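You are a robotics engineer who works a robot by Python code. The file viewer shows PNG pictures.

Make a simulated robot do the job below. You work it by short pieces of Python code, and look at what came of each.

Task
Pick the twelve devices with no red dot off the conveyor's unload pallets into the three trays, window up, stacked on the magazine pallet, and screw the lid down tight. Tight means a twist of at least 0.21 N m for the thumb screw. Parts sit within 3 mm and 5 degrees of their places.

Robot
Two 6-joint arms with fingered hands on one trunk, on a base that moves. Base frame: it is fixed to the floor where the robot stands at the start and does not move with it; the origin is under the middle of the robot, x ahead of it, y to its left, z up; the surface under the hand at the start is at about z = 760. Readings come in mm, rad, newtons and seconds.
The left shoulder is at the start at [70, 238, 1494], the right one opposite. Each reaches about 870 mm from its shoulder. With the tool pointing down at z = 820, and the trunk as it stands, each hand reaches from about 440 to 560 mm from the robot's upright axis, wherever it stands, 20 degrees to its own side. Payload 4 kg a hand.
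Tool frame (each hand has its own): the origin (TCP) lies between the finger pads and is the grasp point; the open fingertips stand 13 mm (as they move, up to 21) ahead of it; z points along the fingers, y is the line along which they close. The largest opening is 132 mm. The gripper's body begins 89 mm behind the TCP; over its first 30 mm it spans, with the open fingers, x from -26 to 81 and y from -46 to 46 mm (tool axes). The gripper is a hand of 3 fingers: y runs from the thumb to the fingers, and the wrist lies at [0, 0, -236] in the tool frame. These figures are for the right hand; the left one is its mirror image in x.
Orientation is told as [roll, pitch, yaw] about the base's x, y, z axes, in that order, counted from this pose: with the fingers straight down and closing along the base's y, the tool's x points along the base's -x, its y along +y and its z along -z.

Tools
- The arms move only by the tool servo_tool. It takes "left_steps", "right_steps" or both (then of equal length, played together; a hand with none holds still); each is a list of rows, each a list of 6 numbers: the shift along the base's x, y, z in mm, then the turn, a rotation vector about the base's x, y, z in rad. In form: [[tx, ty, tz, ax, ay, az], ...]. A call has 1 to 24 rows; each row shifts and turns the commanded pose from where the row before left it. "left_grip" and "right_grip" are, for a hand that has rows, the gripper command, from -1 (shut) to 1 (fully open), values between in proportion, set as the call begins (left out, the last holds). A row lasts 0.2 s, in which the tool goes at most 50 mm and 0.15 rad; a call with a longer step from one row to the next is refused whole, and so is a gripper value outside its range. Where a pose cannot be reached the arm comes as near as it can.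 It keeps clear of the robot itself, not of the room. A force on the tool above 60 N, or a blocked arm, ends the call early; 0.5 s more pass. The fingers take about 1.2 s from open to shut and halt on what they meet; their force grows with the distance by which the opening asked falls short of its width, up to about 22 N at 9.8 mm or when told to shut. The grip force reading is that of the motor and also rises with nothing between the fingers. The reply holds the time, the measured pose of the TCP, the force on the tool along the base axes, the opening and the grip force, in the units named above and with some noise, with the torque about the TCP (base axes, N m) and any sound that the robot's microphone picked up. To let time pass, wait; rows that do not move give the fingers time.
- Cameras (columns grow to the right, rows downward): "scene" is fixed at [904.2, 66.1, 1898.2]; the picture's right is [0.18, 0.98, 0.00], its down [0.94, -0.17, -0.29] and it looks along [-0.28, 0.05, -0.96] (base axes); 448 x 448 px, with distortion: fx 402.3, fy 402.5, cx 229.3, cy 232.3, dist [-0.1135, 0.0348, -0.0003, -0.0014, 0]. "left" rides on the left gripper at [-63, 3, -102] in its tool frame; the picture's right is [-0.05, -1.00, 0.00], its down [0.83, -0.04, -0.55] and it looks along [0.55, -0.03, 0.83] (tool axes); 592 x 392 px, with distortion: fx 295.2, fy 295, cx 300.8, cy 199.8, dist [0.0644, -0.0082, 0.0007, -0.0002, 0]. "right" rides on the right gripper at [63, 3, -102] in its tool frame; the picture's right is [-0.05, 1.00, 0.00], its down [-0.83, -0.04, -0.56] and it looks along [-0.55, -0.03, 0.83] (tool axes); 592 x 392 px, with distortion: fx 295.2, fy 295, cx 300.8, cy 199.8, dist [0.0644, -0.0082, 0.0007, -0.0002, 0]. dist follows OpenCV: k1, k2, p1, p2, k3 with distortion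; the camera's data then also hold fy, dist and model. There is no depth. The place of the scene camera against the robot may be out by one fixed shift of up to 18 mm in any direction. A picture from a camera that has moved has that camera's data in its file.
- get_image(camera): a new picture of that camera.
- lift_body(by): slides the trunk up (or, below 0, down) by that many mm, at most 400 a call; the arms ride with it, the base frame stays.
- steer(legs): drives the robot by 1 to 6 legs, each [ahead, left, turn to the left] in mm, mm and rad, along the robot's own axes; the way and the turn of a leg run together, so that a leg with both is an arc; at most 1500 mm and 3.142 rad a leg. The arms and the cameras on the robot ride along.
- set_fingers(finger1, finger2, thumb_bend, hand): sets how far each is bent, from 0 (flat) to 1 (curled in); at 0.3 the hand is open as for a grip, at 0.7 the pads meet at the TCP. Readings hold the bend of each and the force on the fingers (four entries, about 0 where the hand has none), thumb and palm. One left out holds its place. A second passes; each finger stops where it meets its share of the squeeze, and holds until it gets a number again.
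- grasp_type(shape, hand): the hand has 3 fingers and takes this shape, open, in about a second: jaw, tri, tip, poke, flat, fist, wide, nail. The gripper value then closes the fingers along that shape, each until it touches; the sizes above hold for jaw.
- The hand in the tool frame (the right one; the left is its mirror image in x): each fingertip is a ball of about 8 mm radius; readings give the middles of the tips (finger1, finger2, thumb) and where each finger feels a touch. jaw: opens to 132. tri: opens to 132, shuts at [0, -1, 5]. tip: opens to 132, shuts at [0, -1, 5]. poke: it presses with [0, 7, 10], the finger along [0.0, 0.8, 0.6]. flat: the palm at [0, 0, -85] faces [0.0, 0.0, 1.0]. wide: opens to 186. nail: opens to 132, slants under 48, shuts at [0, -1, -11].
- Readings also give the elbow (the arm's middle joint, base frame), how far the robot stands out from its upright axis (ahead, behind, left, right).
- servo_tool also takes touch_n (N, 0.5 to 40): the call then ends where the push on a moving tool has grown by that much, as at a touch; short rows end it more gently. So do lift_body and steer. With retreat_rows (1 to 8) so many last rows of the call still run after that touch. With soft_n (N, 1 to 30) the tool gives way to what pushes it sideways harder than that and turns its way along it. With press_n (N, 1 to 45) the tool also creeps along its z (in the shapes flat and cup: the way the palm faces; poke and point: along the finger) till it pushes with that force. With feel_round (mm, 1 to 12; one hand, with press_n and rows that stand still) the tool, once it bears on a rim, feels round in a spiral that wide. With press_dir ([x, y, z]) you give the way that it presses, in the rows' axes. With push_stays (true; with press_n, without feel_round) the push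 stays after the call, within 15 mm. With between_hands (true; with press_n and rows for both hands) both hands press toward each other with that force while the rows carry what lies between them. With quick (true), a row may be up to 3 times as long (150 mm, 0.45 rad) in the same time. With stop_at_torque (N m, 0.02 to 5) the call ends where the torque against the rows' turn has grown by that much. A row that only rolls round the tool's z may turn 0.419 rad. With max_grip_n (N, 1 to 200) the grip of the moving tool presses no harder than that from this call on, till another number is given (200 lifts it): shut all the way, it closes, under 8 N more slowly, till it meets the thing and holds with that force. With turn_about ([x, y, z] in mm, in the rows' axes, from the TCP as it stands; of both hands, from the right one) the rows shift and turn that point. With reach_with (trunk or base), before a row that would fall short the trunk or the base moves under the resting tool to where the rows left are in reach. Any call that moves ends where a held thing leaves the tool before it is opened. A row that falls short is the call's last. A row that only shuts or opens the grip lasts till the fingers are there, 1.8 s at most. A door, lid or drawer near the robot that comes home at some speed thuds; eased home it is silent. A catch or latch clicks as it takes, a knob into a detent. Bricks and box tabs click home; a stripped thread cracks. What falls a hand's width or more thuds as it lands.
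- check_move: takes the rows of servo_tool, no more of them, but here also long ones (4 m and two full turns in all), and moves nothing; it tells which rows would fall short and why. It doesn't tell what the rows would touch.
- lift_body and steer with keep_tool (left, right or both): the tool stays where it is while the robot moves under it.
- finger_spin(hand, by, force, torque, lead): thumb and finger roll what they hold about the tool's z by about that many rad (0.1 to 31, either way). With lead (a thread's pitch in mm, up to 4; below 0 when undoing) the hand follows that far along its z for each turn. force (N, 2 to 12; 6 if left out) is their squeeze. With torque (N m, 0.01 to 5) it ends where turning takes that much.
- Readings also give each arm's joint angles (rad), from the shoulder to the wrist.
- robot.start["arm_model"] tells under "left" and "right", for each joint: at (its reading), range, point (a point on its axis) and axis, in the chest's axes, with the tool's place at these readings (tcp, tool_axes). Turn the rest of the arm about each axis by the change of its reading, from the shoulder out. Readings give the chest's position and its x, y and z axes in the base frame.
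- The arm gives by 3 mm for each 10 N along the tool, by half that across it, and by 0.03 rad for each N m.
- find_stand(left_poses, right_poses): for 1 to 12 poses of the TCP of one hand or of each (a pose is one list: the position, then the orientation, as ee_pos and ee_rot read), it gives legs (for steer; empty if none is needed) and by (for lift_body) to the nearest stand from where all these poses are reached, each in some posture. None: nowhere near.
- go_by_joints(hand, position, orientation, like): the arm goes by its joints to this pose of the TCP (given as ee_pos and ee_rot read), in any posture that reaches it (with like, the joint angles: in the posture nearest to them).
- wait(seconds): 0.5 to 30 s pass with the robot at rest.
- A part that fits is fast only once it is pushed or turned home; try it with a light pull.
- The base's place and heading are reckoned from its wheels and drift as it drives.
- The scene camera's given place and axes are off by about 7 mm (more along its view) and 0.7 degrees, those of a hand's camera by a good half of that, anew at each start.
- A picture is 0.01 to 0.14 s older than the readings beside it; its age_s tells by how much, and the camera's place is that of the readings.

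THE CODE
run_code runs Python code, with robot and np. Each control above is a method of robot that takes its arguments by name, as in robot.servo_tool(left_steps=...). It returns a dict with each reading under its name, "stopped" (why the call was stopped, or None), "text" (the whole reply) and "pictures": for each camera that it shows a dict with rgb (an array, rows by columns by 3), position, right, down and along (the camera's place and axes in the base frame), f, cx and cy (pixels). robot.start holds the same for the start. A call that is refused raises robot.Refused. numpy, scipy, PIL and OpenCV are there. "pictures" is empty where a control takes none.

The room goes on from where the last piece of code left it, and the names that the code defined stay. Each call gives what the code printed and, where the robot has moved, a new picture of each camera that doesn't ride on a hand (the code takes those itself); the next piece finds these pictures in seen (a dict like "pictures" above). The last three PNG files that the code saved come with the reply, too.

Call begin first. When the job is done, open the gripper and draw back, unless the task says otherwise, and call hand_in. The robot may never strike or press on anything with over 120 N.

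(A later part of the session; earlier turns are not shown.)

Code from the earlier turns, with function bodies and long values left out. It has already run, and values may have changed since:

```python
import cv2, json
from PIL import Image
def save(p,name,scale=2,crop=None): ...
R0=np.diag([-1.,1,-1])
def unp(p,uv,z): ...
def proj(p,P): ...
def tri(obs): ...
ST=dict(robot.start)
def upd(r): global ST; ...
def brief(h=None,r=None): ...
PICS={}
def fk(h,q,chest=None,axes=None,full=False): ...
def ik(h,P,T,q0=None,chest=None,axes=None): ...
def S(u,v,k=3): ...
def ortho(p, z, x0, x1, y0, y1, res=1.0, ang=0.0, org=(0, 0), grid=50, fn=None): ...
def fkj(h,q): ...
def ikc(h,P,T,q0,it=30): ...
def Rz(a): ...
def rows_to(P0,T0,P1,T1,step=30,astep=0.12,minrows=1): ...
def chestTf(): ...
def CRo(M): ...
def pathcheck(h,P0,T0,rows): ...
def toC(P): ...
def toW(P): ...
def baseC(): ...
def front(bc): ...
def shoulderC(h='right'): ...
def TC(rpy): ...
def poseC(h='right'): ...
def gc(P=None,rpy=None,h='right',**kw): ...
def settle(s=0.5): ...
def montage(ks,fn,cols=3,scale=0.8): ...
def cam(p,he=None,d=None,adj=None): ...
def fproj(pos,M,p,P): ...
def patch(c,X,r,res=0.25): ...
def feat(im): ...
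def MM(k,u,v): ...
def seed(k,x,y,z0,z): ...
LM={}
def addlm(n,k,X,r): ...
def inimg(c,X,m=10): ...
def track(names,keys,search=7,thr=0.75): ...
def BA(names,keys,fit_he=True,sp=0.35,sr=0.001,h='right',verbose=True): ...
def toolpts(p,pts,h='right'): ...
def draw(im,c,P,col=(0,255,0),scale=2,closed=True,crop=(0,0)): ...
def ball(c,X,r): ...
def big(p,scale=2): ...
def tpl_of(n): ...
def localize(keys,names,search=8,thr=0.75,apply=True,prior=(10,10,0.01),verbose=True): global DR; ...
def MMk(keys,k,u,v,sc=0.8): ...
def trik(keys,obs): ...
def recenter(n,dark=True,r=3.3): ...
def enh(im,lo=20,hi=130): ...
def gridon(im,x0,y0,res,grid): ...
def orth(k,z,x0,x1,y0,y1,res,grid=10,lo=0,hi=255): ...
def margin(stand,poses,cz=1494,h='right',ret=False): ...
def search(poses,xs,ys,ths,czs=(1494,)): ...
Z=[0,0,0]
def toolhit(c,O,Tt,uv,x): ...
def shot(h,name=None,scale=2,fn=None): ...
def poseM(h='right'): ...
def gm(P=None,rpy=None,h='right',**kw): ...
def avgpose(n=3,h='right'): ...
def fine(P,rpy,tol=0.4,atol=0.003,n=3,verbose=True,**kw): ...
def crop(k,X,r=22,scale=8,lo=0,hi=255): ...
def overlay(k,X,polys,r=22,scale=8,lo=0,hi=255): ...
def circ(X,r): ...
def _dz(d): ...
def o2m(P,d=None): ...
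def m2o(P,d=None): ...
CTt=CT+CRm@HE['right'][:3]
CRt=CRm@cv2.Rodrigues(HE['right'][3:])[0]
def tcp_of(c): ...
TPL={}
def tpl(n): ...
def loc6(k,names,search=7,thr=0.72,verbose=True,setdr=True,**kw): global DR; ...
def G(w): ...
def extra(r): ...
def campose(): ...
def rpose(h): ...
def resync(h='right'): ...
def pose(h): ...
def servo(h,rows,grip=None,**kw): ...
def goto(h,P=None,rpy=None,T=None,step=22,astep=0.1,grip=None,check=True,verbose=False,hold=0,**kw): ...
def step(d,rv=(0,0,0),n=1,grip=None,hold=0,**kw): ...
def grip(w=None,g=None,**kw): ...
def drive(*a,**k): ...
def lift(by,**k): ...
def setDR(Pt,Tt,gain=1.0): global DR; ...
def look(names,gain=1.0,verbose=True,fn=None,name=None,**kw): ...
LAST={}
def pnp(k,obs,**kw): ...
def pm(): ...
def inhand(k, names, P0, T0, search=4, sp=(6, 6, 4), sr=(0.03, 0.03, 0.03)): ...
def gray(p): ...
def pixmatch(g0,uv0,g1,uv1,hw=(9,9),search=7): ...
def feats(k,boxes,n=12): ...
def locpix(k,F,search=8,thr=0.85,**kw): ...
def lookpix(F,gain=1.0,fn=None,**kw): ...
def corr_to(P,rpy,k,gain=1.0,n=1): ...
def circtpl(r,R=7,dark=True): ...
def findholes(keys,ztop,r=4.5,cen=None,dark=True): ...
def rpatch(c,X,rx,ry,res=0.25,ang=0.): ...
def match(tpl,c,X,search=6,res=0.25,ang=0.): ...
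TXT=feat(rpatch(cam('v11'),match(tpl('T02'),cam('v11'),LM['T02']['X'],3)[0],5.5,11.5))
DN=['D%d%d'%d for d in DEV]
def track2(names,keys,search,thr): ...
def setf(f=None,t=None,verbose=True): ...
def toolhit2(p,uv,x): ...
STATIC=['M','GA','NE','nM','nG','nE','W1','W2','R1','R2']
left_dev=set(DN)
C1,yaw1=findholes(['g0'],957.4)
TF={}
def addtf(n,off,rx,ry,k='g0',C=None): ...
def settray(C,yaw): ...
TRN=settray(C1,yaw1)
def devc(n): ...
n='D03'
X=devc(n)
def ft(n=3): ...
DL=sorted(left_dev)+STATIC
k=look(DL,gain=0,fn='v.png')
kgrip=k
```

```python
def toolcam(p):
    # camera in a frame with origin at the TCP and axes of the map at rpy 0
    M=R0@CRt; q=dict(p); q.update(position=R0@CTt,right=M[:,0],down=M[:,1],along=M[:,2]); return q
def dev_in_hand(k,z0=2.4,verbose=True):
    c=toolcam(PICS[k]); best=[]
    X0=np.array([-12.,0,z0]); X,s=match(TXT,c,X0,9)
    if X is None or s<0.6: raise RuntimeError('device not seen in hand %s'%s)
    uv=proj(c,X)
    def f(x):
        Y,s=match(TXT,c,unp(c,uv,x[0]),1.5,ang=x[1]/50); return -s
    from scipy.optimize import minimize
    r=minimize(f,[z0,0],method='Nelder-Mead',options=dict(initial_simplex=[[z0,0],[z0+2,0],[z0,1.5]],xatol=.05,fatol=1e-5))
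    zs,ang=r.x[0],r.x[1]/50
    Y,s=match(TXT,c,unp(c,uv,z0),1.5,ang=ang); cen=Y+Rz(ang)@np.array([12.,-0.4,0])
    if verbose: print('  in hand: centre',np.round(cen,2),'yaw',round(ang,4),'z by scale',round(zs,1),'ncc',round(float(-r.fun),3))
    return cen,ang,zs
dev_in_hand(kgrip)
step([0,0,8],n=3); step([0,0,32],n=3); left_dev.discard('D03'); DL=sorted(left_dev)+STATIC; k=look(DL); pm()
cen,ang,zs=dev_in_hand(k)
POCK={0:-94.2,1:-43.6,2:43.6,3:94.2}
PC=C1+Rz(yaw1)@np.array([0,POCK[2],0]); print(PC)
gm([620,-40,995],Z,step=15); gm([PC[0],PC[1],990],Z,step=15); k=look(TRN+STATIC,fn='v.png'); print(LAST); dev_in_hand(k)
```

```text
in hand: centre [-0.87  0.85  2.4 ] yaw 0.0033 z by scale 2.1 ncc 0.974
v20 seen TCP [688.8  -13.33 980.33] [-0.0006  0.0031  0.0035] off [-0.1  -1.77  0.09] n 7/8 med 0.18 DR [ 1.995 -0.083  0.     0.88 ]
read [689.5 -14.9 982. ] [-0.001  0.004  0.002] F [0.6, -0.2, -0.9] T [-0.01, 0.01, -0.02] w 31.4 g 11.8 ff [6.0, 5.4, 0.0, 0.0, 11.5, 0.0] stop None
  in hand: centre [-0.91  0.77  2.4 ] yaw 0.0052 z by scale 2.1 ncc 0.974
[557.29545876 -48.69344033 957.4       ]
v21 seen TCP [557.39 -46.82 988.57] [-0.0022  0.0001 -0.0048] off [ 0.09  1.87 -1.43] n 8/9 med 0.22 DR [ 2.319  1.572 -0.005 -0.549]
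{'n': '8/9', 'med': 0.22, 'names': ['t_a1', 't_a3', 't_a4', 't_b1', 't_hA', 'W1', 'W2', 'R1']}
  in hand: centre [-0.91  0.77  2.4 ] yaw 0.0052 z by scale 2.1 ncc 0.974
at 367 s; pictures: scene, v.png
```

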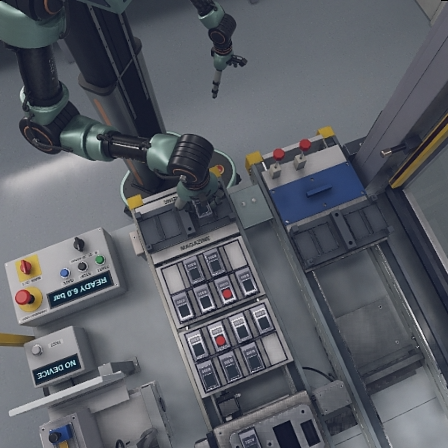

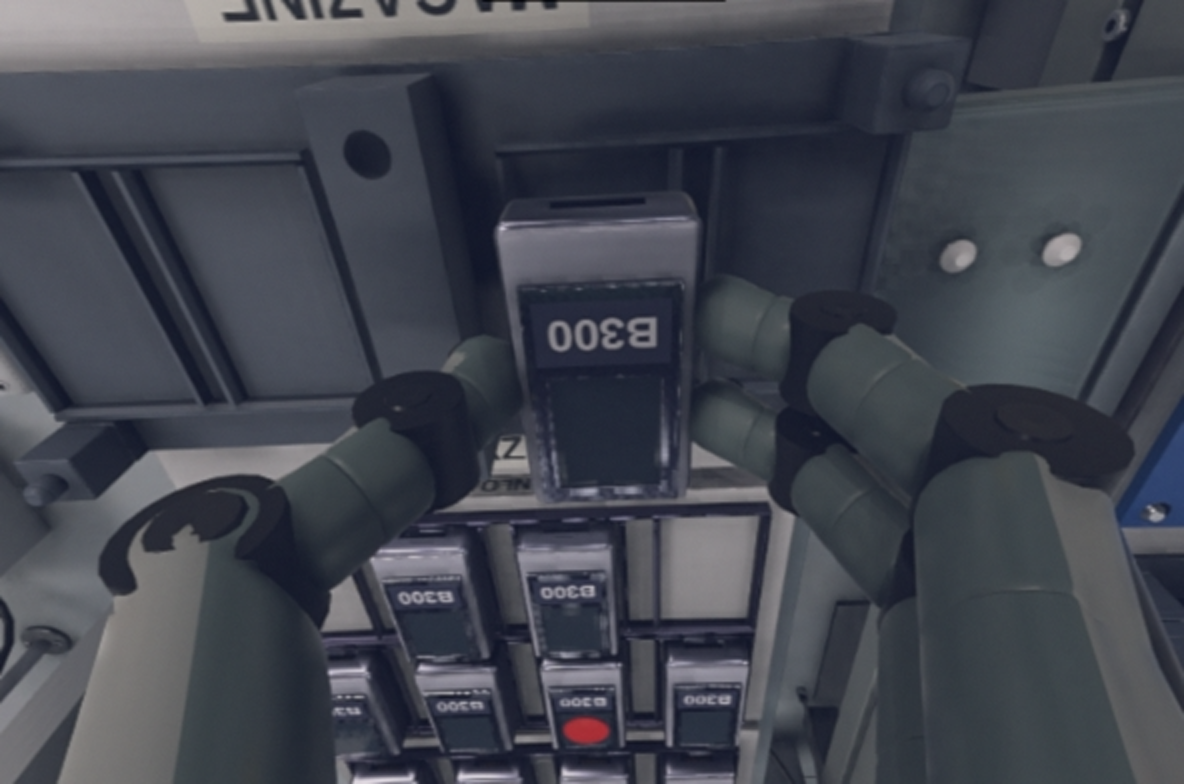

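```python
TL=TRN+STATIC
tp=np.array([PC[0]-cen[0],PC[1]-cen[1]+0.8,0]); rp=[0,0,yaw1-ang]
gm(tp+[0,0,972],rp,step=8); look(TL,gain=.6); print(LAST)
gm(tp+[0,0,964],rp,step=4); k=look(TL,gain=.5)
r=gm(tp+[0,0,952.5],rp,step=1.5,touch_n=2.5); k=look(TL,gain=.3,fn='v.png'); pm(); print(ST.get('right_touch'),ST.get('right_mean force')); dev_in_hand(k)
```

```text
v22 seen TCP [558.02 -49.29 973.88] [-0.0051  0.0014 -0.0063] off [-0.19 -0.63  1.88] n 5/7 med 0.45 DR [ 2.124  1.266 -0.003  0.578]
{'n': '5/7', 'med': 0.45, 'names': ['t_a1', 't_a4', 't_hA', 'W1', 'W2']}
v23 seen TCP [558.77 -48.19 965.34] [-0.0025 -0.0005 -0.004 ] off [0.57 0.47 1.34] n 5/6 med 0.32 DR [ 2.28   1.612 -0.     1.246]
  >> stopped in row 6 (right hand): the force on the tool changed by as much as was asked; the commanded pose now lies on the row's line, as far along as the tool got
v24 seen TCP [558.56 -46.61 958.45] [-0.0056 -0.0008 -0.0132] off [ 0.76  0.05 -0.61] n 4/6 med 0.51 DR [2.478 1.656 0.    1.064]
read [558.1 -46.7 958.8] [ 0.     0.002 -0.015] F [-0.3, 2.2, -1.0] T [-0.01, -0.01, 0.03] w 31.4 g 11.7 ff [6.5, 6.1, 0.0, 0.1, 14.4, 0.0] stop None
[[11.6, 18.5, 4.7], [-10.6, 18.4, 4.4], [0.1, -20.8, 3.5]] [-0.16, 2.08, -0.32]
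  in hand: centre [-0.91  1.08  2.4 ] yaw 0.0088 z by scale 2.2 ncc 0.975
at 372 s; pictures: scene, v.png
```

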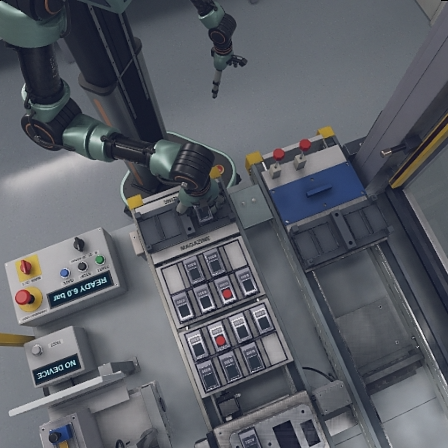

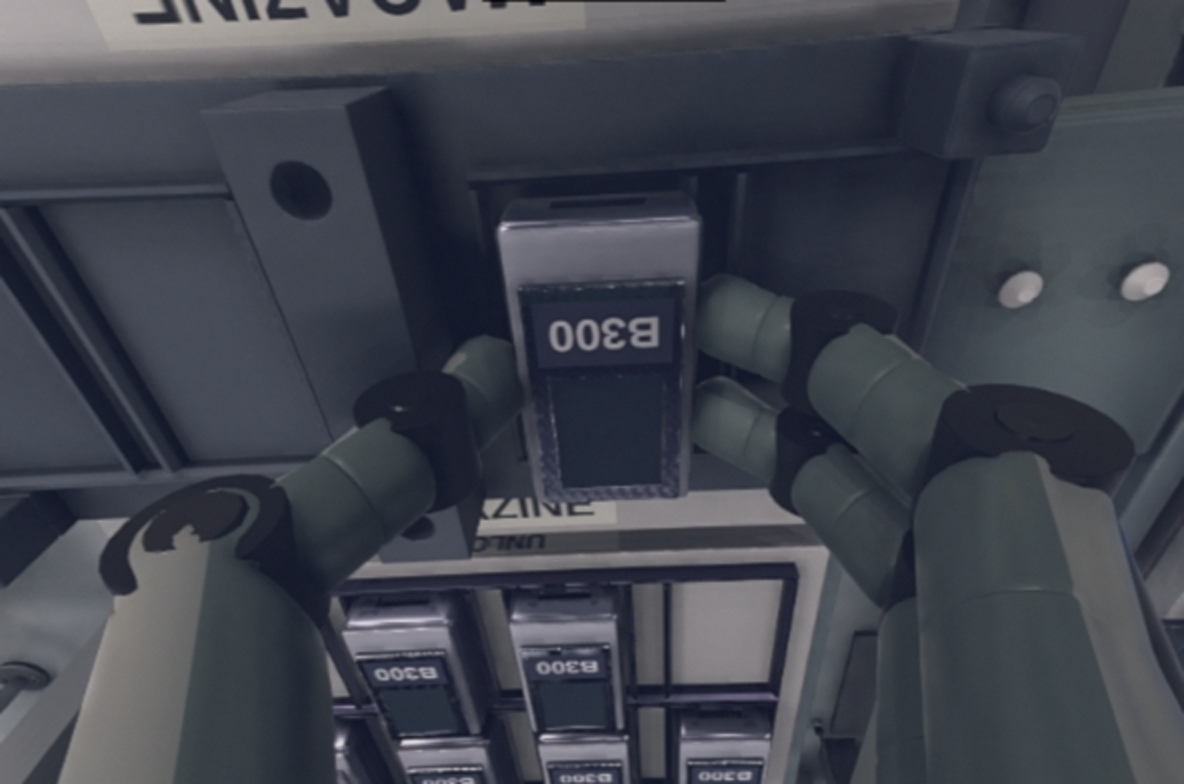

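```python
setf(f=0.53); settle(); pm(); shot('right','p1')
step([0,0,8],n=4); settle(); shot('right','p2'); pm()
step([0,0,25],n=3); k=look(TL,name='p3')
def dev_at(k,Xc,ztxt,search=7):
    c=cam(k); X,s=match(TXT,c,np.array([Xc[0]-12,Xc[1]+0.4,ztxt]),search)
    if X is None: return None
    uv=proj(c,X)
    from scipy.optimize import minimize
    r=minimize(lambda x:-match(TXT,c,unp(c,uv,x[0]),1.5,ang=x[1]/50)[1],[ztxt,0],method='Nelder-Mead',options=dict(initial_simplex=[[ztxt,0],[ztxt+2,0],[ztxt,1.5]],xatol=.05,fatol=1e-5))
    a=r.x[1]/50; cen=X+Rz(a)@np.array([12,-.4,0])
    return dict(off=np.round(cen[:2]-np.array(Xc)[:2],2).tolist(),yaw=round(float(a),3),dz=round(float(r.x[0]-ztxt),1),ncc=round(float(-r.fun),2))
print(dev_at('p3',PC,955.8))
montage(['p1','p2','p3'],'m.png',cols=2,scale=1.4)
```

```text
setf 0.53 None tips [[11.8, 35.8, 6.1], [-12.0, 35.6, 5.2], [-0.1, -23.8, 4.6]] bend [0.53, 0.54, 0.61] w 45.4 ff [0.1, 0.1, 0.0, 0.1, 0.7, 0.0]
read [557.9 -47.4 959. ] [ 0.     0.002 -0.015] F [-0.4, 0.2, 0.2] T [-0.03, 0.01, 0.0] w 45.3 g 0.3 ff [0.1, 0.0, 0.1, 0.0, 0.6, 0.0] stop None
read [558.  -48.7 968.9] [-0.001  0.001 -0.014] F [0.2, -0.1, 0.3] T [-0.03, 0.02, 0.01] w 45.7 g 0.1 ff [0.1, 0.1, 0.0, 0.0, 0.1, 0.0] stop None
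p3 seen TCP [558.04 -48.44 991.72] [-0.0043 -0.0002 -0.0152] off [ 0.02 -1.79 -0.15] n 9/11 med 0.49 DR [ 2.519 -0.159 -0.     0.91 ]
{'off': [1.02, 3.49], 'yaw': -0.073, 'dz': 0.8, 'ncc': 0.98}
at 377 s; pictures: scene, m.png
```

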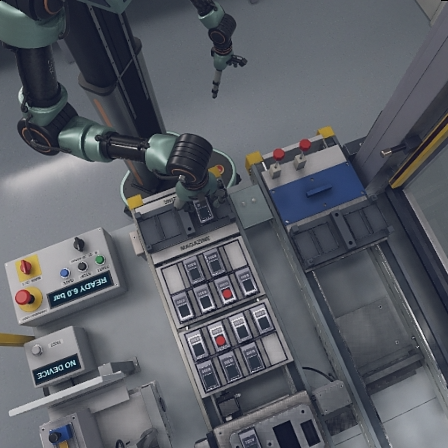

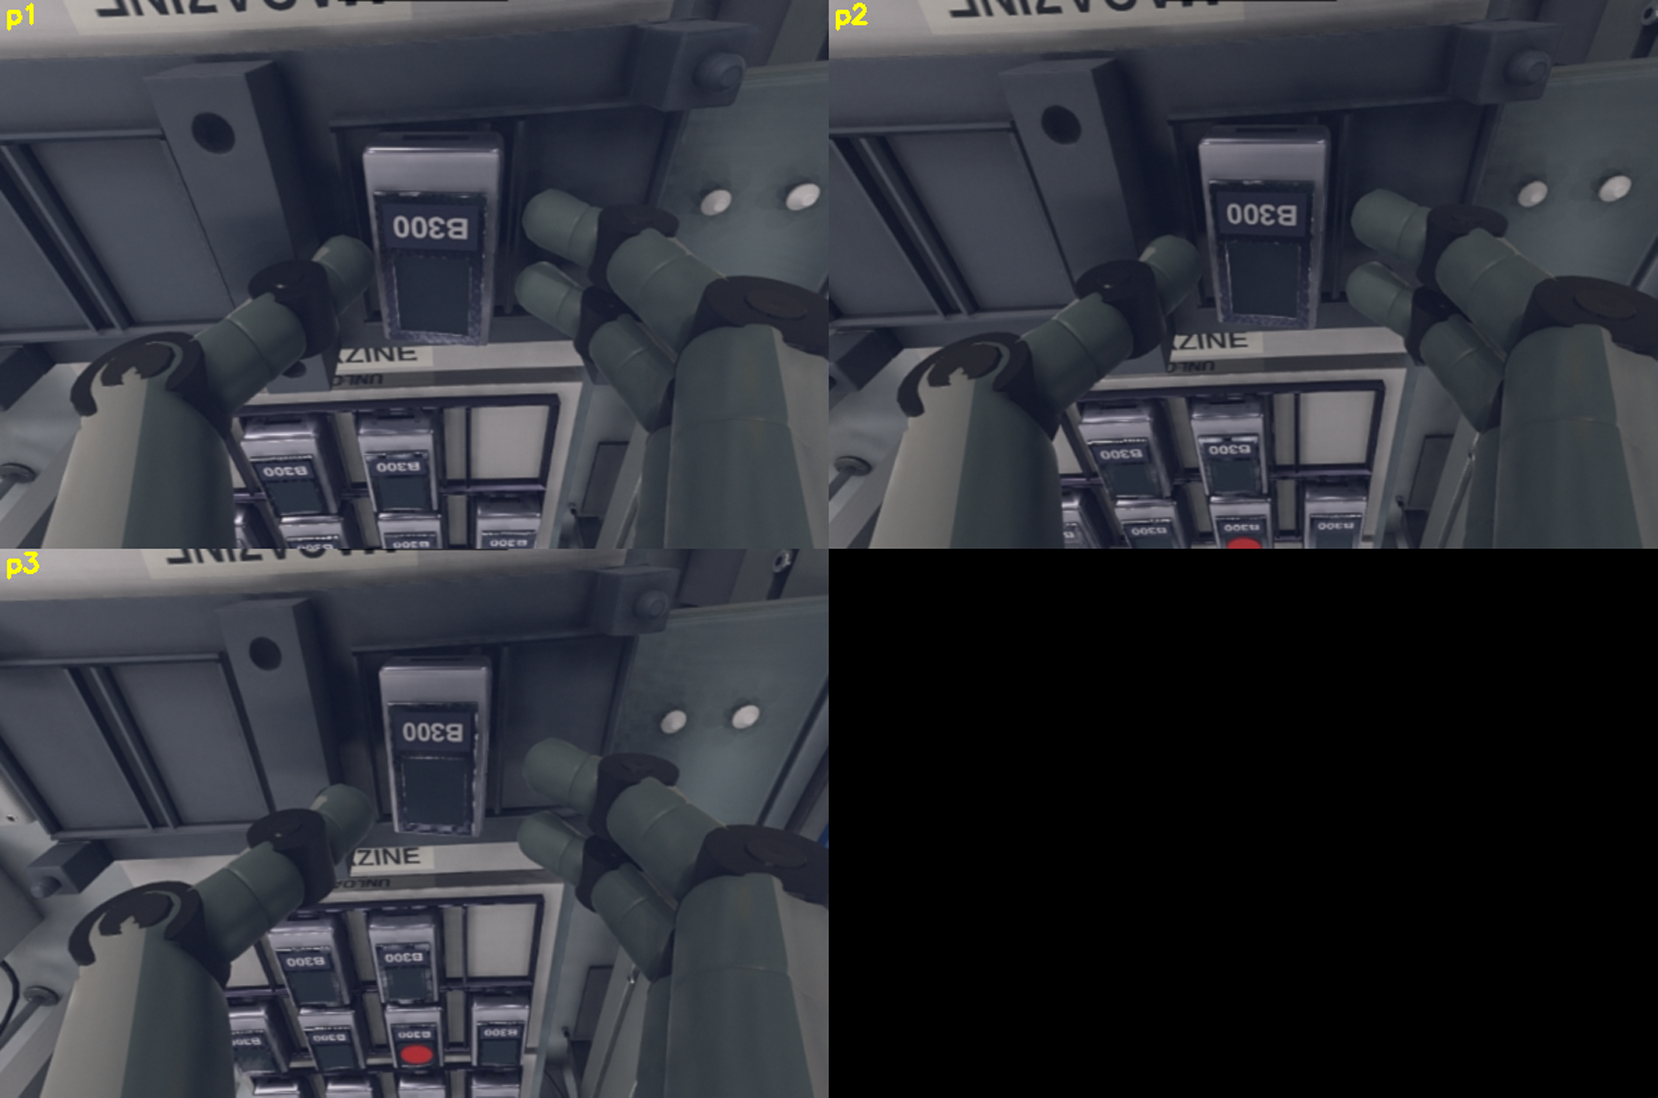

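```python
for t in [0.0,0.0,1.0,1.0,1.0]: setf(t=t)
shot('right',fn='v.png');
```

```text
setf None 0.0 tips [[11.8, 35.8, 6.1], [-12.7, 35.9, 5.6], [0.1, -61.1, 3.1]] bend [0.53, 0.53, 0.43] w 82.7 ff [0.0, 0.0, 0.0, 0.1, 0.0, 0.0]
setf None 0.0 tips [[11.8, 35.8, 6.1], [-12.7, 35.9, 5.6], [0.4, -78.4, -1.9]] bend [0.53, 0.53, 0.37] w 100.6 ff [0.1, 0.0, 0.0, 0.1, 0.0, 0.1]
setf None 1.0 tips [[11.8, 35.8, 6.1], [-12.7, 35.9, 5.6], [-0.2, -25.3, 5.3]] bend [0.53, 0.53, 0.61] w 47.1 ff [0.0, 0.0, 0.1, 0.0, 0.0, 0.1]
setf None 1.0 tips [[11.8, 35.8, 6.1], [-12.7, 35.9, 5.6], [-0.2, 19.0, -22.2]] bend [0.53, 0.53, 0.94] w 19.2 ff [0.0, 0.0, 0.0, 0.1, 0.1, 0.0]
setf None 1.0 tips [[11.8, 35.8, 6.1], [-12.7, 35.9, 5.6], [-0.2, 27.1, -36.2]] bend [0.53, 0.53, 1.0] w 29.1 ff [0.0, 0.1, 0.1, 0.0, 0.0, 0.1]
at 383 s; pictures: scene, v.png
```

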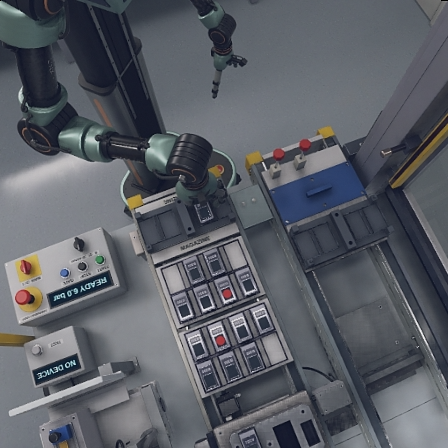

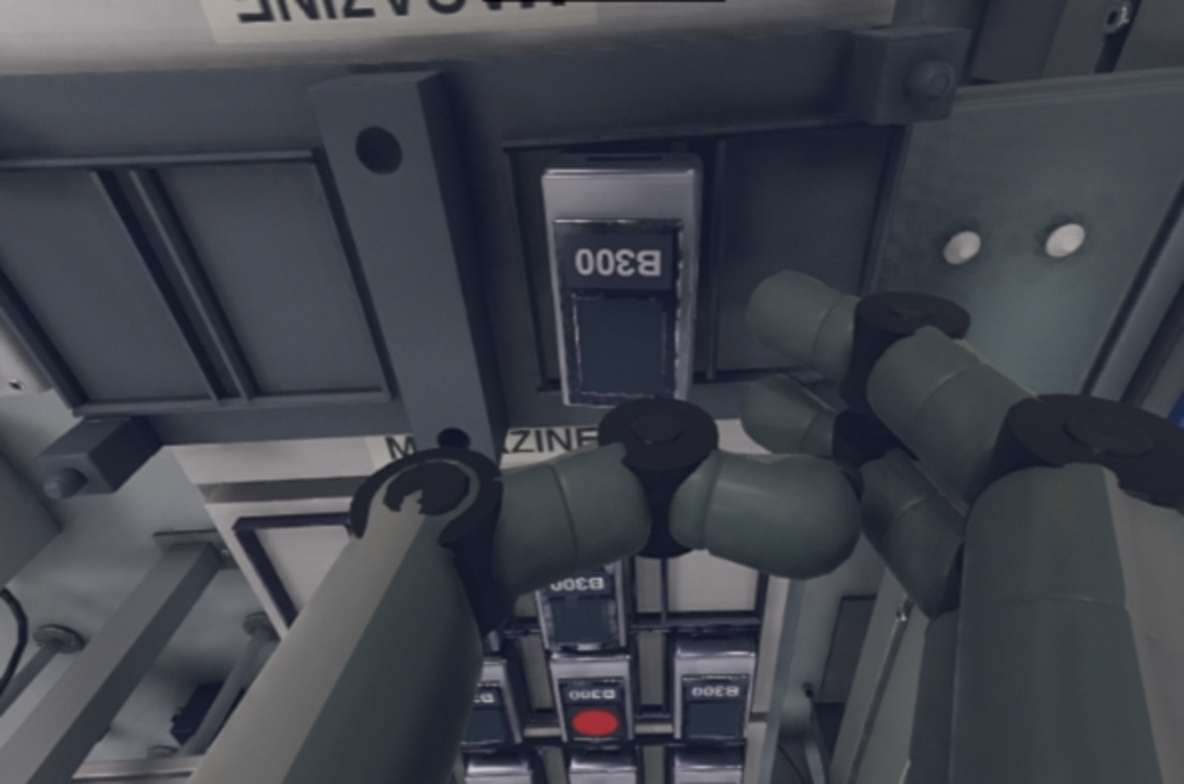

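```python
gm([PC[0],-48,970],Z,step=8); look(TRN,gain=.5)
gm([PC[0],-48,956.5],Z,step=3,touch_n=3); look(TRN,gain=.5); pm()
r=gm([PC[0],-60.5,956.5],Z,step=1.5,touch_n=3); k=look(TRN,gain=.3); pm(); print(dev_at(k,PC,955.8))
step([0,5,0],n=2); step([0,0,30],n=3); k=look(TRN,fn='v.png'); print(dev_at(k,PC,955.8),LAST)
```

```text
v26 seen TCP [557.53 -46.16 970.89] [-0.0036 -0.0097  0.0038] off [0.23 1.84 0.89] n 6/6 med 0.32 DR [2.544e+00 8.460e-01 2.000e-03 1.353e+00]
v27 seen TCP [557.19 -48.72 956.71] [-0.0033 -0.0062  0.0016] off [-0.11 -0.72  0.21] n 5/6 med 0.29 DR [2.451e+00 5.210e-01 2.000e-03 1.457e+00]
read [557.1 -50.1 956.5] [-0.006 -0.005  0.009] F [0.8, -0.6, 0.2] T [-0.01, -0.02, 0.0] w 30.6 g 0.0 ff [0.0, 0.0, 0.0, 0.0, 0.0, 0.0] stop None
v28 seen TCP [557.53 -60.28 956.26] [-0.0036 -0.0153  0.0054] off [ 0.23  0.22 -0.24] n 3/4 med 0.16 DR [2.421 0.66  0.004 1.385]
read [557.4 -60.2 956.3] [-0.006 -0.005  0.011] F [0.7, 0.6, -0.4] T [-0.01, 0.0, 0.0] w 29.4 g 0.1 ff [0.0, 0.0, 0.0, 0.0, 0.0, 0.1] stop None
{'off': [-0.19, -0.72], 'yaw': 0.004, 'dz': -0.5, 'ncc': 0.98}
v29 seen TCP [556.84 -54.31 987.46] [-0.0045 -0.0063  0.0022] off [-0.53  1.12  1.03] n 5/7 med 0.44 DR [1.865 1.808 0.005 2.413]
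{'off': [0.26, 0.11], 'yaw': 0.001, 'dz': 0.7, 'ncc': 0.98} {'n': '5/7', 'med': 0.44, 'names': ['t_a1', 't_a2', 't_a3', 't_b1', 't_b2']}
at 392 s; pictures: scene, v.png
```

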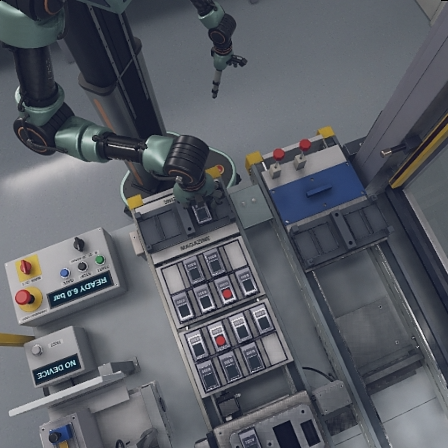

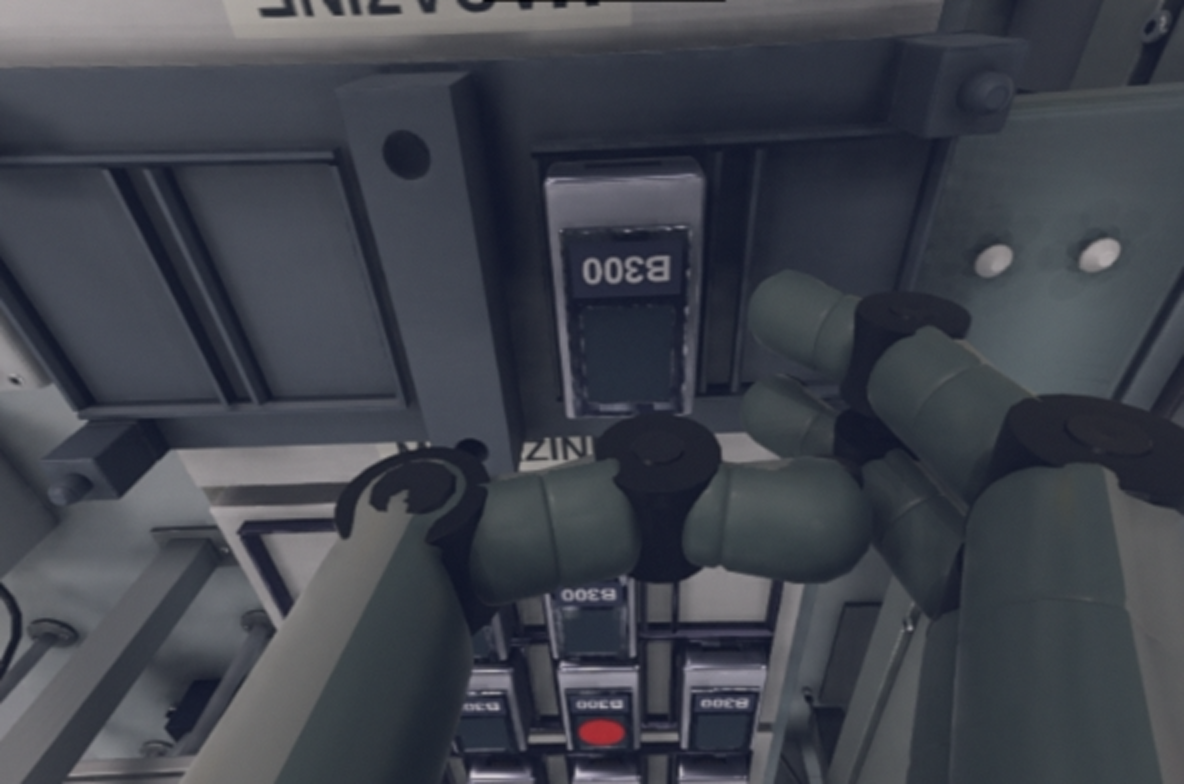

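```python
LK=dict(sr=(.0015,.0015,.004))
def DLs(): return sorted(left_dev)+STATIC
def reset_fingers(w):
    grip(g=G(60),max_grip_n=200); settle(1.0); grip(w); settle(1.0)
def trunk_to(z):
    d=z-ST['chest position'][2]
    if abs(d)>15: lift(d,keep_tool='right')
def nbr(n):
    r_,c_=int(n[1]),int(n[2]); return ('D%d%d'%(r_,c_-1) in left_dev),('D%d%d'%(r_,c_+1) in left_dev)
def pick(n,trunk=None):
    global cen,ang,zs
    tb,fb=nbr(n); assert not(tb and fb)
    X=devc(n); dy=0.5 if tb else (-1.5 if fb else -0.5); w=37 if (tb or fb) else 40
    far_=X[0]>800; z=poseM()[0][2]
    if z<990: step([0,0,992-z],n=2); z=992
    gm([660,np.clip(poseM()[0][1],-150,-40),z],Z,step=15)
    if far_: gm([780,-92,995],Z); trunk_to(1353)
    gm([X[0],X[1],985],Z); reset_fingers(w); k=look(DLs(),search=9,verbose=False,**LK)
    gm([X[0],X[1]+dy,962],Z,step=12); k=look(DLs(),gain=.7,verbose=False,**LK)
    d=dev_at(k,X,LM[n]['X'][2],4); print(n,'nbrs',tb,fb,'seen',d,'w',ST['right_width']); assert d and d['ncc']>0.8 and abs(d['yaw'])<0.05
    X=X+np.r_[d['off'],0]; zg=LM[n]['X'][2]-1.9; rp=[0,0,d['yaw']*.5]
    gm([X[0],X[1]+dy,zg+11],rp,step=6); k=look(DLs(),gain=.5,verbose=False,**LK)
    r=gm([X[0],X[1]+dy,zg],rp,step=3,touch_n=3.5); k=look(DLs(),gain=.3,verbose=False,**LK); Pt=PICS[k]['tcp'][0]
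    print('  down at',np.round(Pt-[X[0],X[1],zg],2),'F',ST['right_mean force'],'ff',ST['right_finger forces'])
    if Pt[2]-zg>1.0:
        step([0,0,zg-Pt[2]],n=2,touch_n=3); k=look(DLs(),gain=.3,verbose=False,**LK); Pt=PICS[k]['tcp'][0]; print('  again',np.round(Pt-[X[0],X[1],zg],2),'F',ST['right_mean force'],'ff',ST['right_finger forces'])
    assert Pt[2]-zg<1.6
    grip(g=-1,max_grip_n=12); settle(); print('  grip w',ST['right_width'],'ff',ST['right_finger forces'],ST.get('right_touch'))
    assert 30<ST['right_width']<34
    k=look(DLs(),gain=0,verbose=False,**LK); zt=LM[n]['X'][2]-PICS[k]['tcp'][0][2]
    step([0,0,8],n=3); step([0,0,36],n=3); left_dev.discard(n); settle(); shot('right','ih')
    cen,ang,zs=dev_in_hand('ih',zt); zs=(zs+zt)/2
    assert 30<ST['right_width']<34 and abs(zs-zt)<1.5
    if far_: gm([780,-92,995],Z); trunk_to(1494)
def pock(i): return TRAYC+Rz(TRAYY)@np.array([0,POCK[i],0])
def place(i,out=0.7,zmin=None):
    PC=pock(i); top=TRAYC[2]; sg=1 if i>=2 else -1; zseat=top-1.6-zs
    tp=np.array([PC[0]-cen[0],PC[1]-cen[1]+sg*out,0]); rp=[0,0,TRAYY-ang]
    zt=top+31
    gm([665,np.clip(PC[1],-170,-20),max(zt,992)],Z,step=15); gm(tp+[0,0,zt],rp,step=12); look(TRN,search=8,verbose=False,**LK)
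    gm(tp+[0,0,zseat+20],rp,step=8); look(TRN,gain=.6,verbose=False,**LK)
    gm(tp+[0,0,zseat+14],rp,step=4); look(TRN,gain=.5,verbose=False,**LK)
    zl=zseat+(zmin if zmin is not None else {0:1.5,1:6.5,2:9,3:5.5}[i])
    r=gm(tp+[0,0,zl],rp,step=1.5,touch_n=2.2); k=look(TRN,gain=.3,verbose=False,**LK); Pt=PICS[k]['tcp'][0]
    print('  pocket',i,'device off',np.round(Pt[:2]+cen[:2]-PC[:2],2),'above seat',round(Pt[2]-zseat,1),'F',ST['right_mean force'],'ff',ST['right_finger forces'],LAST['n'])
    return k
def release(i):
    PC=pock(i); top=TRAYC[2]
    if i>=2: setf(f=0.54,verbose=False)
    else: setf(t=0.54,verbose=False)
    settle(); step([0,0,8],n=4); gm([poseM()[0][0],poseM()[0][1],top+31],step=8); k=look(TRN,gain=.5,verbose=False,fn='v.png',**LK)
    d=dev_at(k,PC,top-1.6); print('  placed',d,LAST['n']); return d
def nudge(i,over=0.6):
    PC=pock(i); top=TRAYC[2]; sg=1 if i>=2 else -1
    for j in range(3): setf(f=0.53,t=1.0,verbose=False) if sg>0 else setf(f=1.0,t=0.53,verbose=False)
    tips=ft(2); surf=(tips[0,1]+tips[1,1])/2-8 if sg>0 else tips[2,1]+9; zb=tips[0,2] if sg>0 else tips[2,2]; print('  tips',tips.tolist())
    yend=PC[1]+sg*(17-over)-surf; y0=yend+sg*11; z=top-7.4+zb+(0 if sg>0 else 1)
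    gm([PC[0],y0,top+14],Z,step=8); look(TRN,gain=.6,verbose=False,**LK)
    gm([PC[0],y0,z],Z,step=3,touch_n=3); k=look(TRN,gain=.5,verbose=False,**LK)
    gm([PC[0],yend,z],Z,step=1.5,touch_n=3); pm()
    step([0,sg*5,0],n=2); step([0,0,30],n=3); k=look(TRN,gain=.5,verbose=False,fn='v.png',**LK); d=dev_at(k,PC,top-1.6); print('  nudged',d); return d
TRAYC,TRAYY=C1.copy(),yaw1
pick('D23')
k=place(3); save(PICS[k],'v.png',2)
```

```text
D23 nbrs True False seen {'off': [-0.02, 0.0], 'yaw': 0.002, 'dz': 0.1, 'ncc': 0.98} w 36.6
  down at [1.42 0.34 0.31] F [-0.11, -0.64, 0.41] ff [0.1, 0.0, 0.0, 0.1, 0.7, 0.0]
  grip w 32.2 ff [5.2, 5.0, 0.0, 0.0, 10.6, 0.0] [[12.0, 16.3, 5.2], [-10.8, 16.2, 5.6], [-0.1, -19.1, 4.4]]
  in hand: centre [-1.25 -0.3   1.61] yaw -0.0035 z by scale 1.6 ncc 0.973
  >> stopped in row 5 (right hand): the held thing left the tool; the commanded pose is now the measured one
Traceback (most recent call last):
  File "code51", line 64, in <module>
    pick('D23')
    ~~~~^^^^^^^
  File "code51", line 35, in pick
    if far_: gm([780,-92,995],Z); trunk_to(1494)
             ~~^^^^^^^^^^^^^^^^^
  File "code22", line 11, in gm
    return goto(h,None if P is None else toW(m2o(P)),T=None if rpy is None else Rz(ANG-DR[2])@rpy2R(rpy),**kw)
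  File "code28", line 32, in goto
    if r['stopped'] and 'touch_n' not in kw and not r['short']: raise RuntimeError('stopped: %s'%r['stopped'])
                                                                ^^^^^^^^^^^^^^^^^^^^^^^^^^^^^^^^^^^^^^^^^^^^^^
RuntimeError: stopped: stopped in row 5 (right hand): the held thing left the tool; the commanded pose is now the measured one
at 416 s; pictures: scene
```

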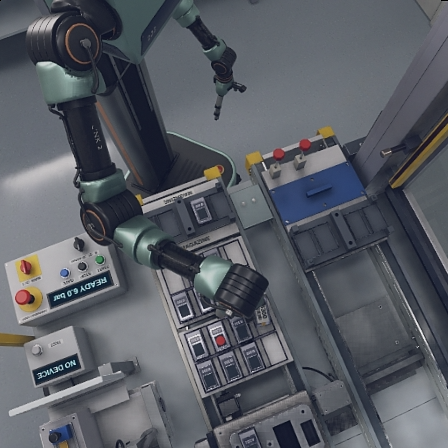

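```python
print(ST['text']); pm(); settle(); shot('right','x1'); montage(['ih','x1'],'m.png',cols=2,scale=1.5)
save(seen['scene'],'s.png',6,(150,220,310,410))
```

```text
time_s: 416.1
left_ee_pos: [-19.0, 213.7, 553.0]
left_ee_rot: [0.0, 0.01, 0.941]
left_ft_force: [-1.3, -0.3, 0.1]
left_torque: [-0.02, 0.01, -0.05]
left_width: 132.0
left_grip_force: 0.0
left_shape: jaw
left_bend: [0.3, 0.3, 0.3]
left_finger forces: [0.0, 0.0, 0.0, 0.1, 0.0, 0.0]
left_fingertips: [[-11.8, 74.1, 5.6], [12.7, 74.0, 4.7], [0.5, -74.9, 4.2]]
left_joint angles: [-0.483, 0.059, 0.0, 1.131, 0.087, -0.656, 1.529]
left_elbow: [-108.8, 73.9, 1059.6]
right_ee_pos: [809.5, 103.1, 990.4]
right_ee_rot: [0.0, -0.002, 0.198]
right_ft_force: [0.3, 0.0, -0.7]
right_torque: [0.01, 0.01, 0.0]
right_width: 12.9
right_grip_force: 0.0
right_shape: jaw
right_bend: [0.67, 0.67, 0.65]
right_finger forces: [0.0, 0.0, 0.0, 0.1, 0.1, 0.0]
right_fingertips: [[12.3, 13.6, 5.3], [-12.1, 13.3, 5.2], [-0.4, -16.5, 3.4]]
right_joint angles: [0.449, 0.648, 0.0, 1.468, 0.618, -1.934, -0.897]
right_elbow: [601.2, -121.4, 1140.2]
right joints allow a turn about the tool's z of: [3.84, -2.094]
trunk travel left (down, up): [-802.0, 138.0]
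robot x, y, heading: [128.5, -34.1, 0.942]
stands out: [565.0, 271.0, 350.0, 521.0]
chest position: [130.5, -32.9, 1355.6]
chest axes: [[0.5893, 0.8079, -0.0024], [-0.8079, 0.5893, 0.0002], [0.0016, 0.0018, 1.0]]
stopped in row 5 (right hand): the held thing left the tool; the commanded pose is now the measured one
read [814.  -52.8 990.1] [ 0.    -0.002  0.003] F [0.3, 0.0, -0.7] T [0.01, 0.01, 0.0] w 12.9 g 0.0 ff [0.0, 0.0, 0.0, 0.1, 0.1, 0.0] stop stopped in row 5 (right hand): the held thing left the tool; the commanded pose is now the measured one
at 417 s; pictures: scene, m.png, s.png
```

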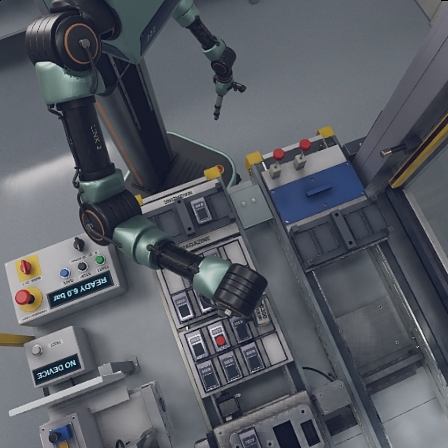

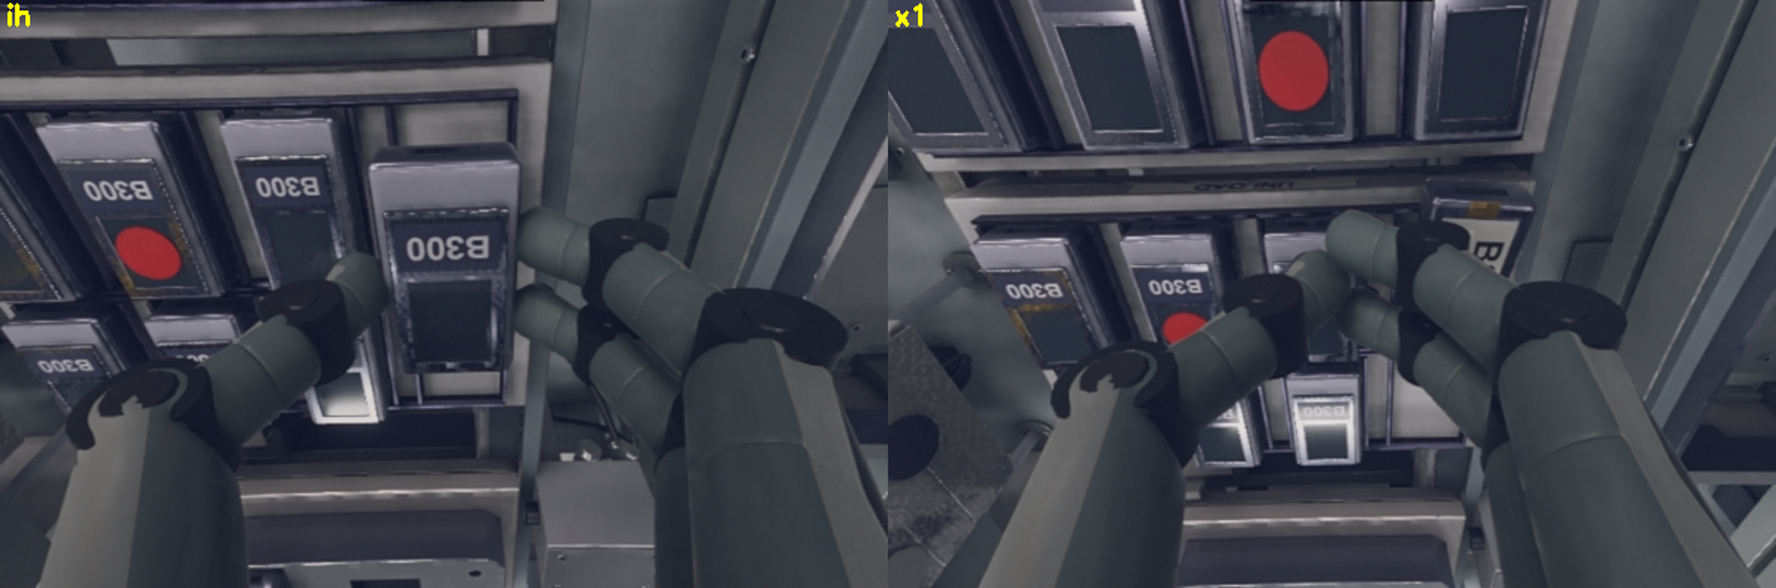

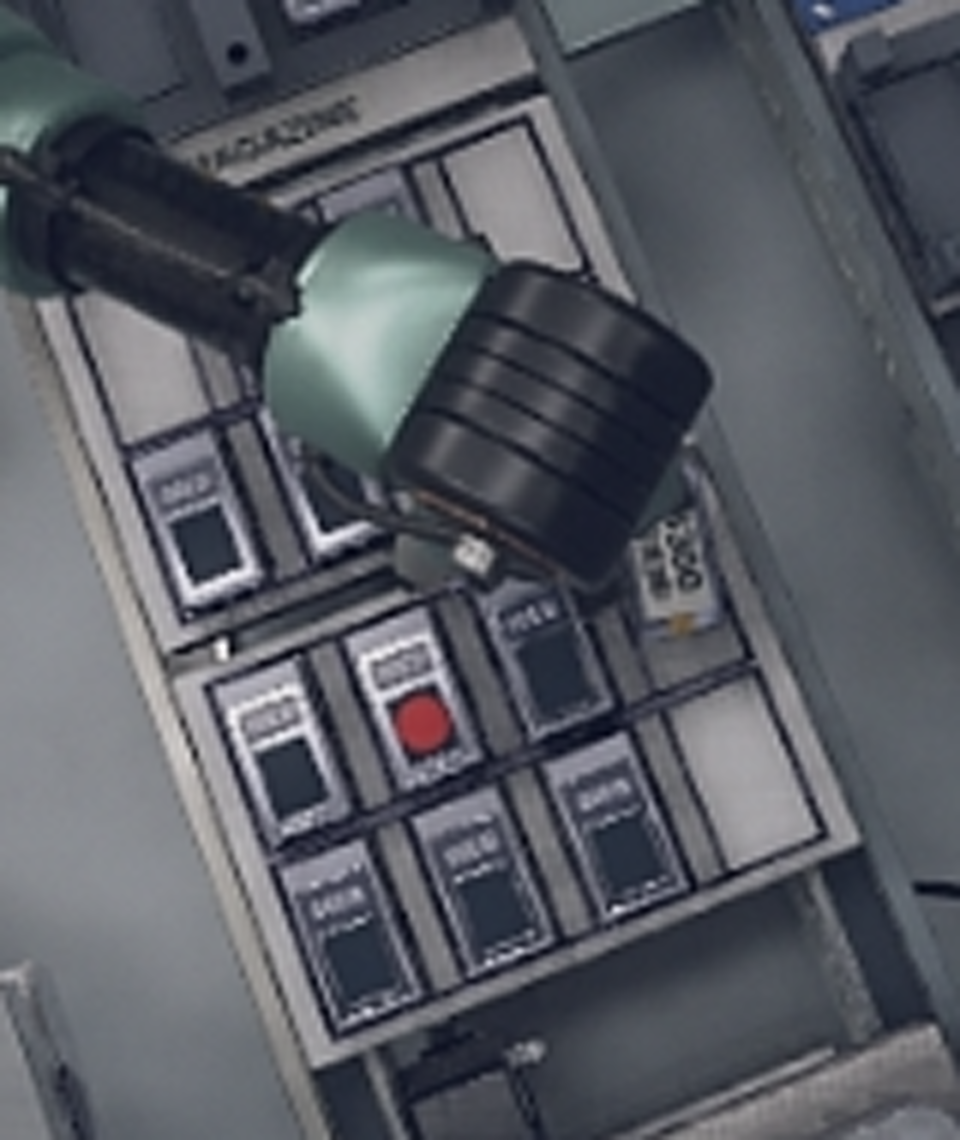

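```python
vs=[k for k in PICS if k[0]=='v' and k[1:].isdigit()]; print(vs[-6:])
ims=[]
for k in ['v19','v21',vs[-1],'ih']:
    im=PICS[k]['rgb'][85:265,210:400].copy(); im=cv2.resize(enh(im,10,170),None,fx=4.5,fy=4.5,interpolation=cv2.INTER_CUBIC); cv2.putText(im,k,(5,25),0,1,(255,255,0),2); ims.append(im)
    st=PICS[k]['st']; print(k,st['right_fingertips'],st['right_finger forces'],st['right_width'],st['right_grip_force'],st.get('right_touch'),st['right_bend'])
Image.fromarray(np.vstack([np.hstack(ims[:2]),np.hstack(ims[2:])])).save('o.png')
```

```text
['v29', 'v30', 'v31', 'v32', 'v33', 'v34']
v19 [[12.7, 24.0, 5.3], [-11.6, 23.5, 4.8], [0.1, -24.8, 4.2]] [6.7, 5.7, 0.0, 0.1, 11.4, 0.0] 31.5 11.7 [[12.0, 17.8, 5.7], [-11.0, 18.2, 6.3], [-0.3, -18.3, 4.0]] [0.61, 0.61, 0.6]
v21 [[11.7, 23.3, 4.6], [-11.6, 23.5, 4.8], [0.1, -24.8, 4.2]] [6.0, 5.4, 0.0, 0.0, 11.5, 0.1] 31.4 12.3 [[12.3, 18.5, 5.0], [-10.8, 17.4, 4.7], [-0.1, -18.8, 3.9]] [0.61, 0.61, 0.6]
v34 [[12.3, 22.3, 4.9], [-12.1, 22.3, 5.7], [0.3, -25.8, 3.6]] [5.2, 5.2, 0.1, 0.1, 10.6, 0.1] 32.2 12.0 [[12.3, 17.0, 5.2], [-10.9, 16.3, 5.2], [0.0, -19.5, 3.5]] [0.61, 0.61, 0.59]
ih [[12.1, 23.2, 4.4], [-12.1, 22.3, 5.7], [0.3, -25.8, 3.6]] [5.2, 5.3, 0.1, 0.1, 10.4, 0.0] 32.2 12.0 [[12.4, 17.5, 5.1], [-11.2, 16.2, 5.1], [0.3, -18.8, 4.1]] [0.61, 0.61, 0.59]
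at 417 s; pictures: o.png
```

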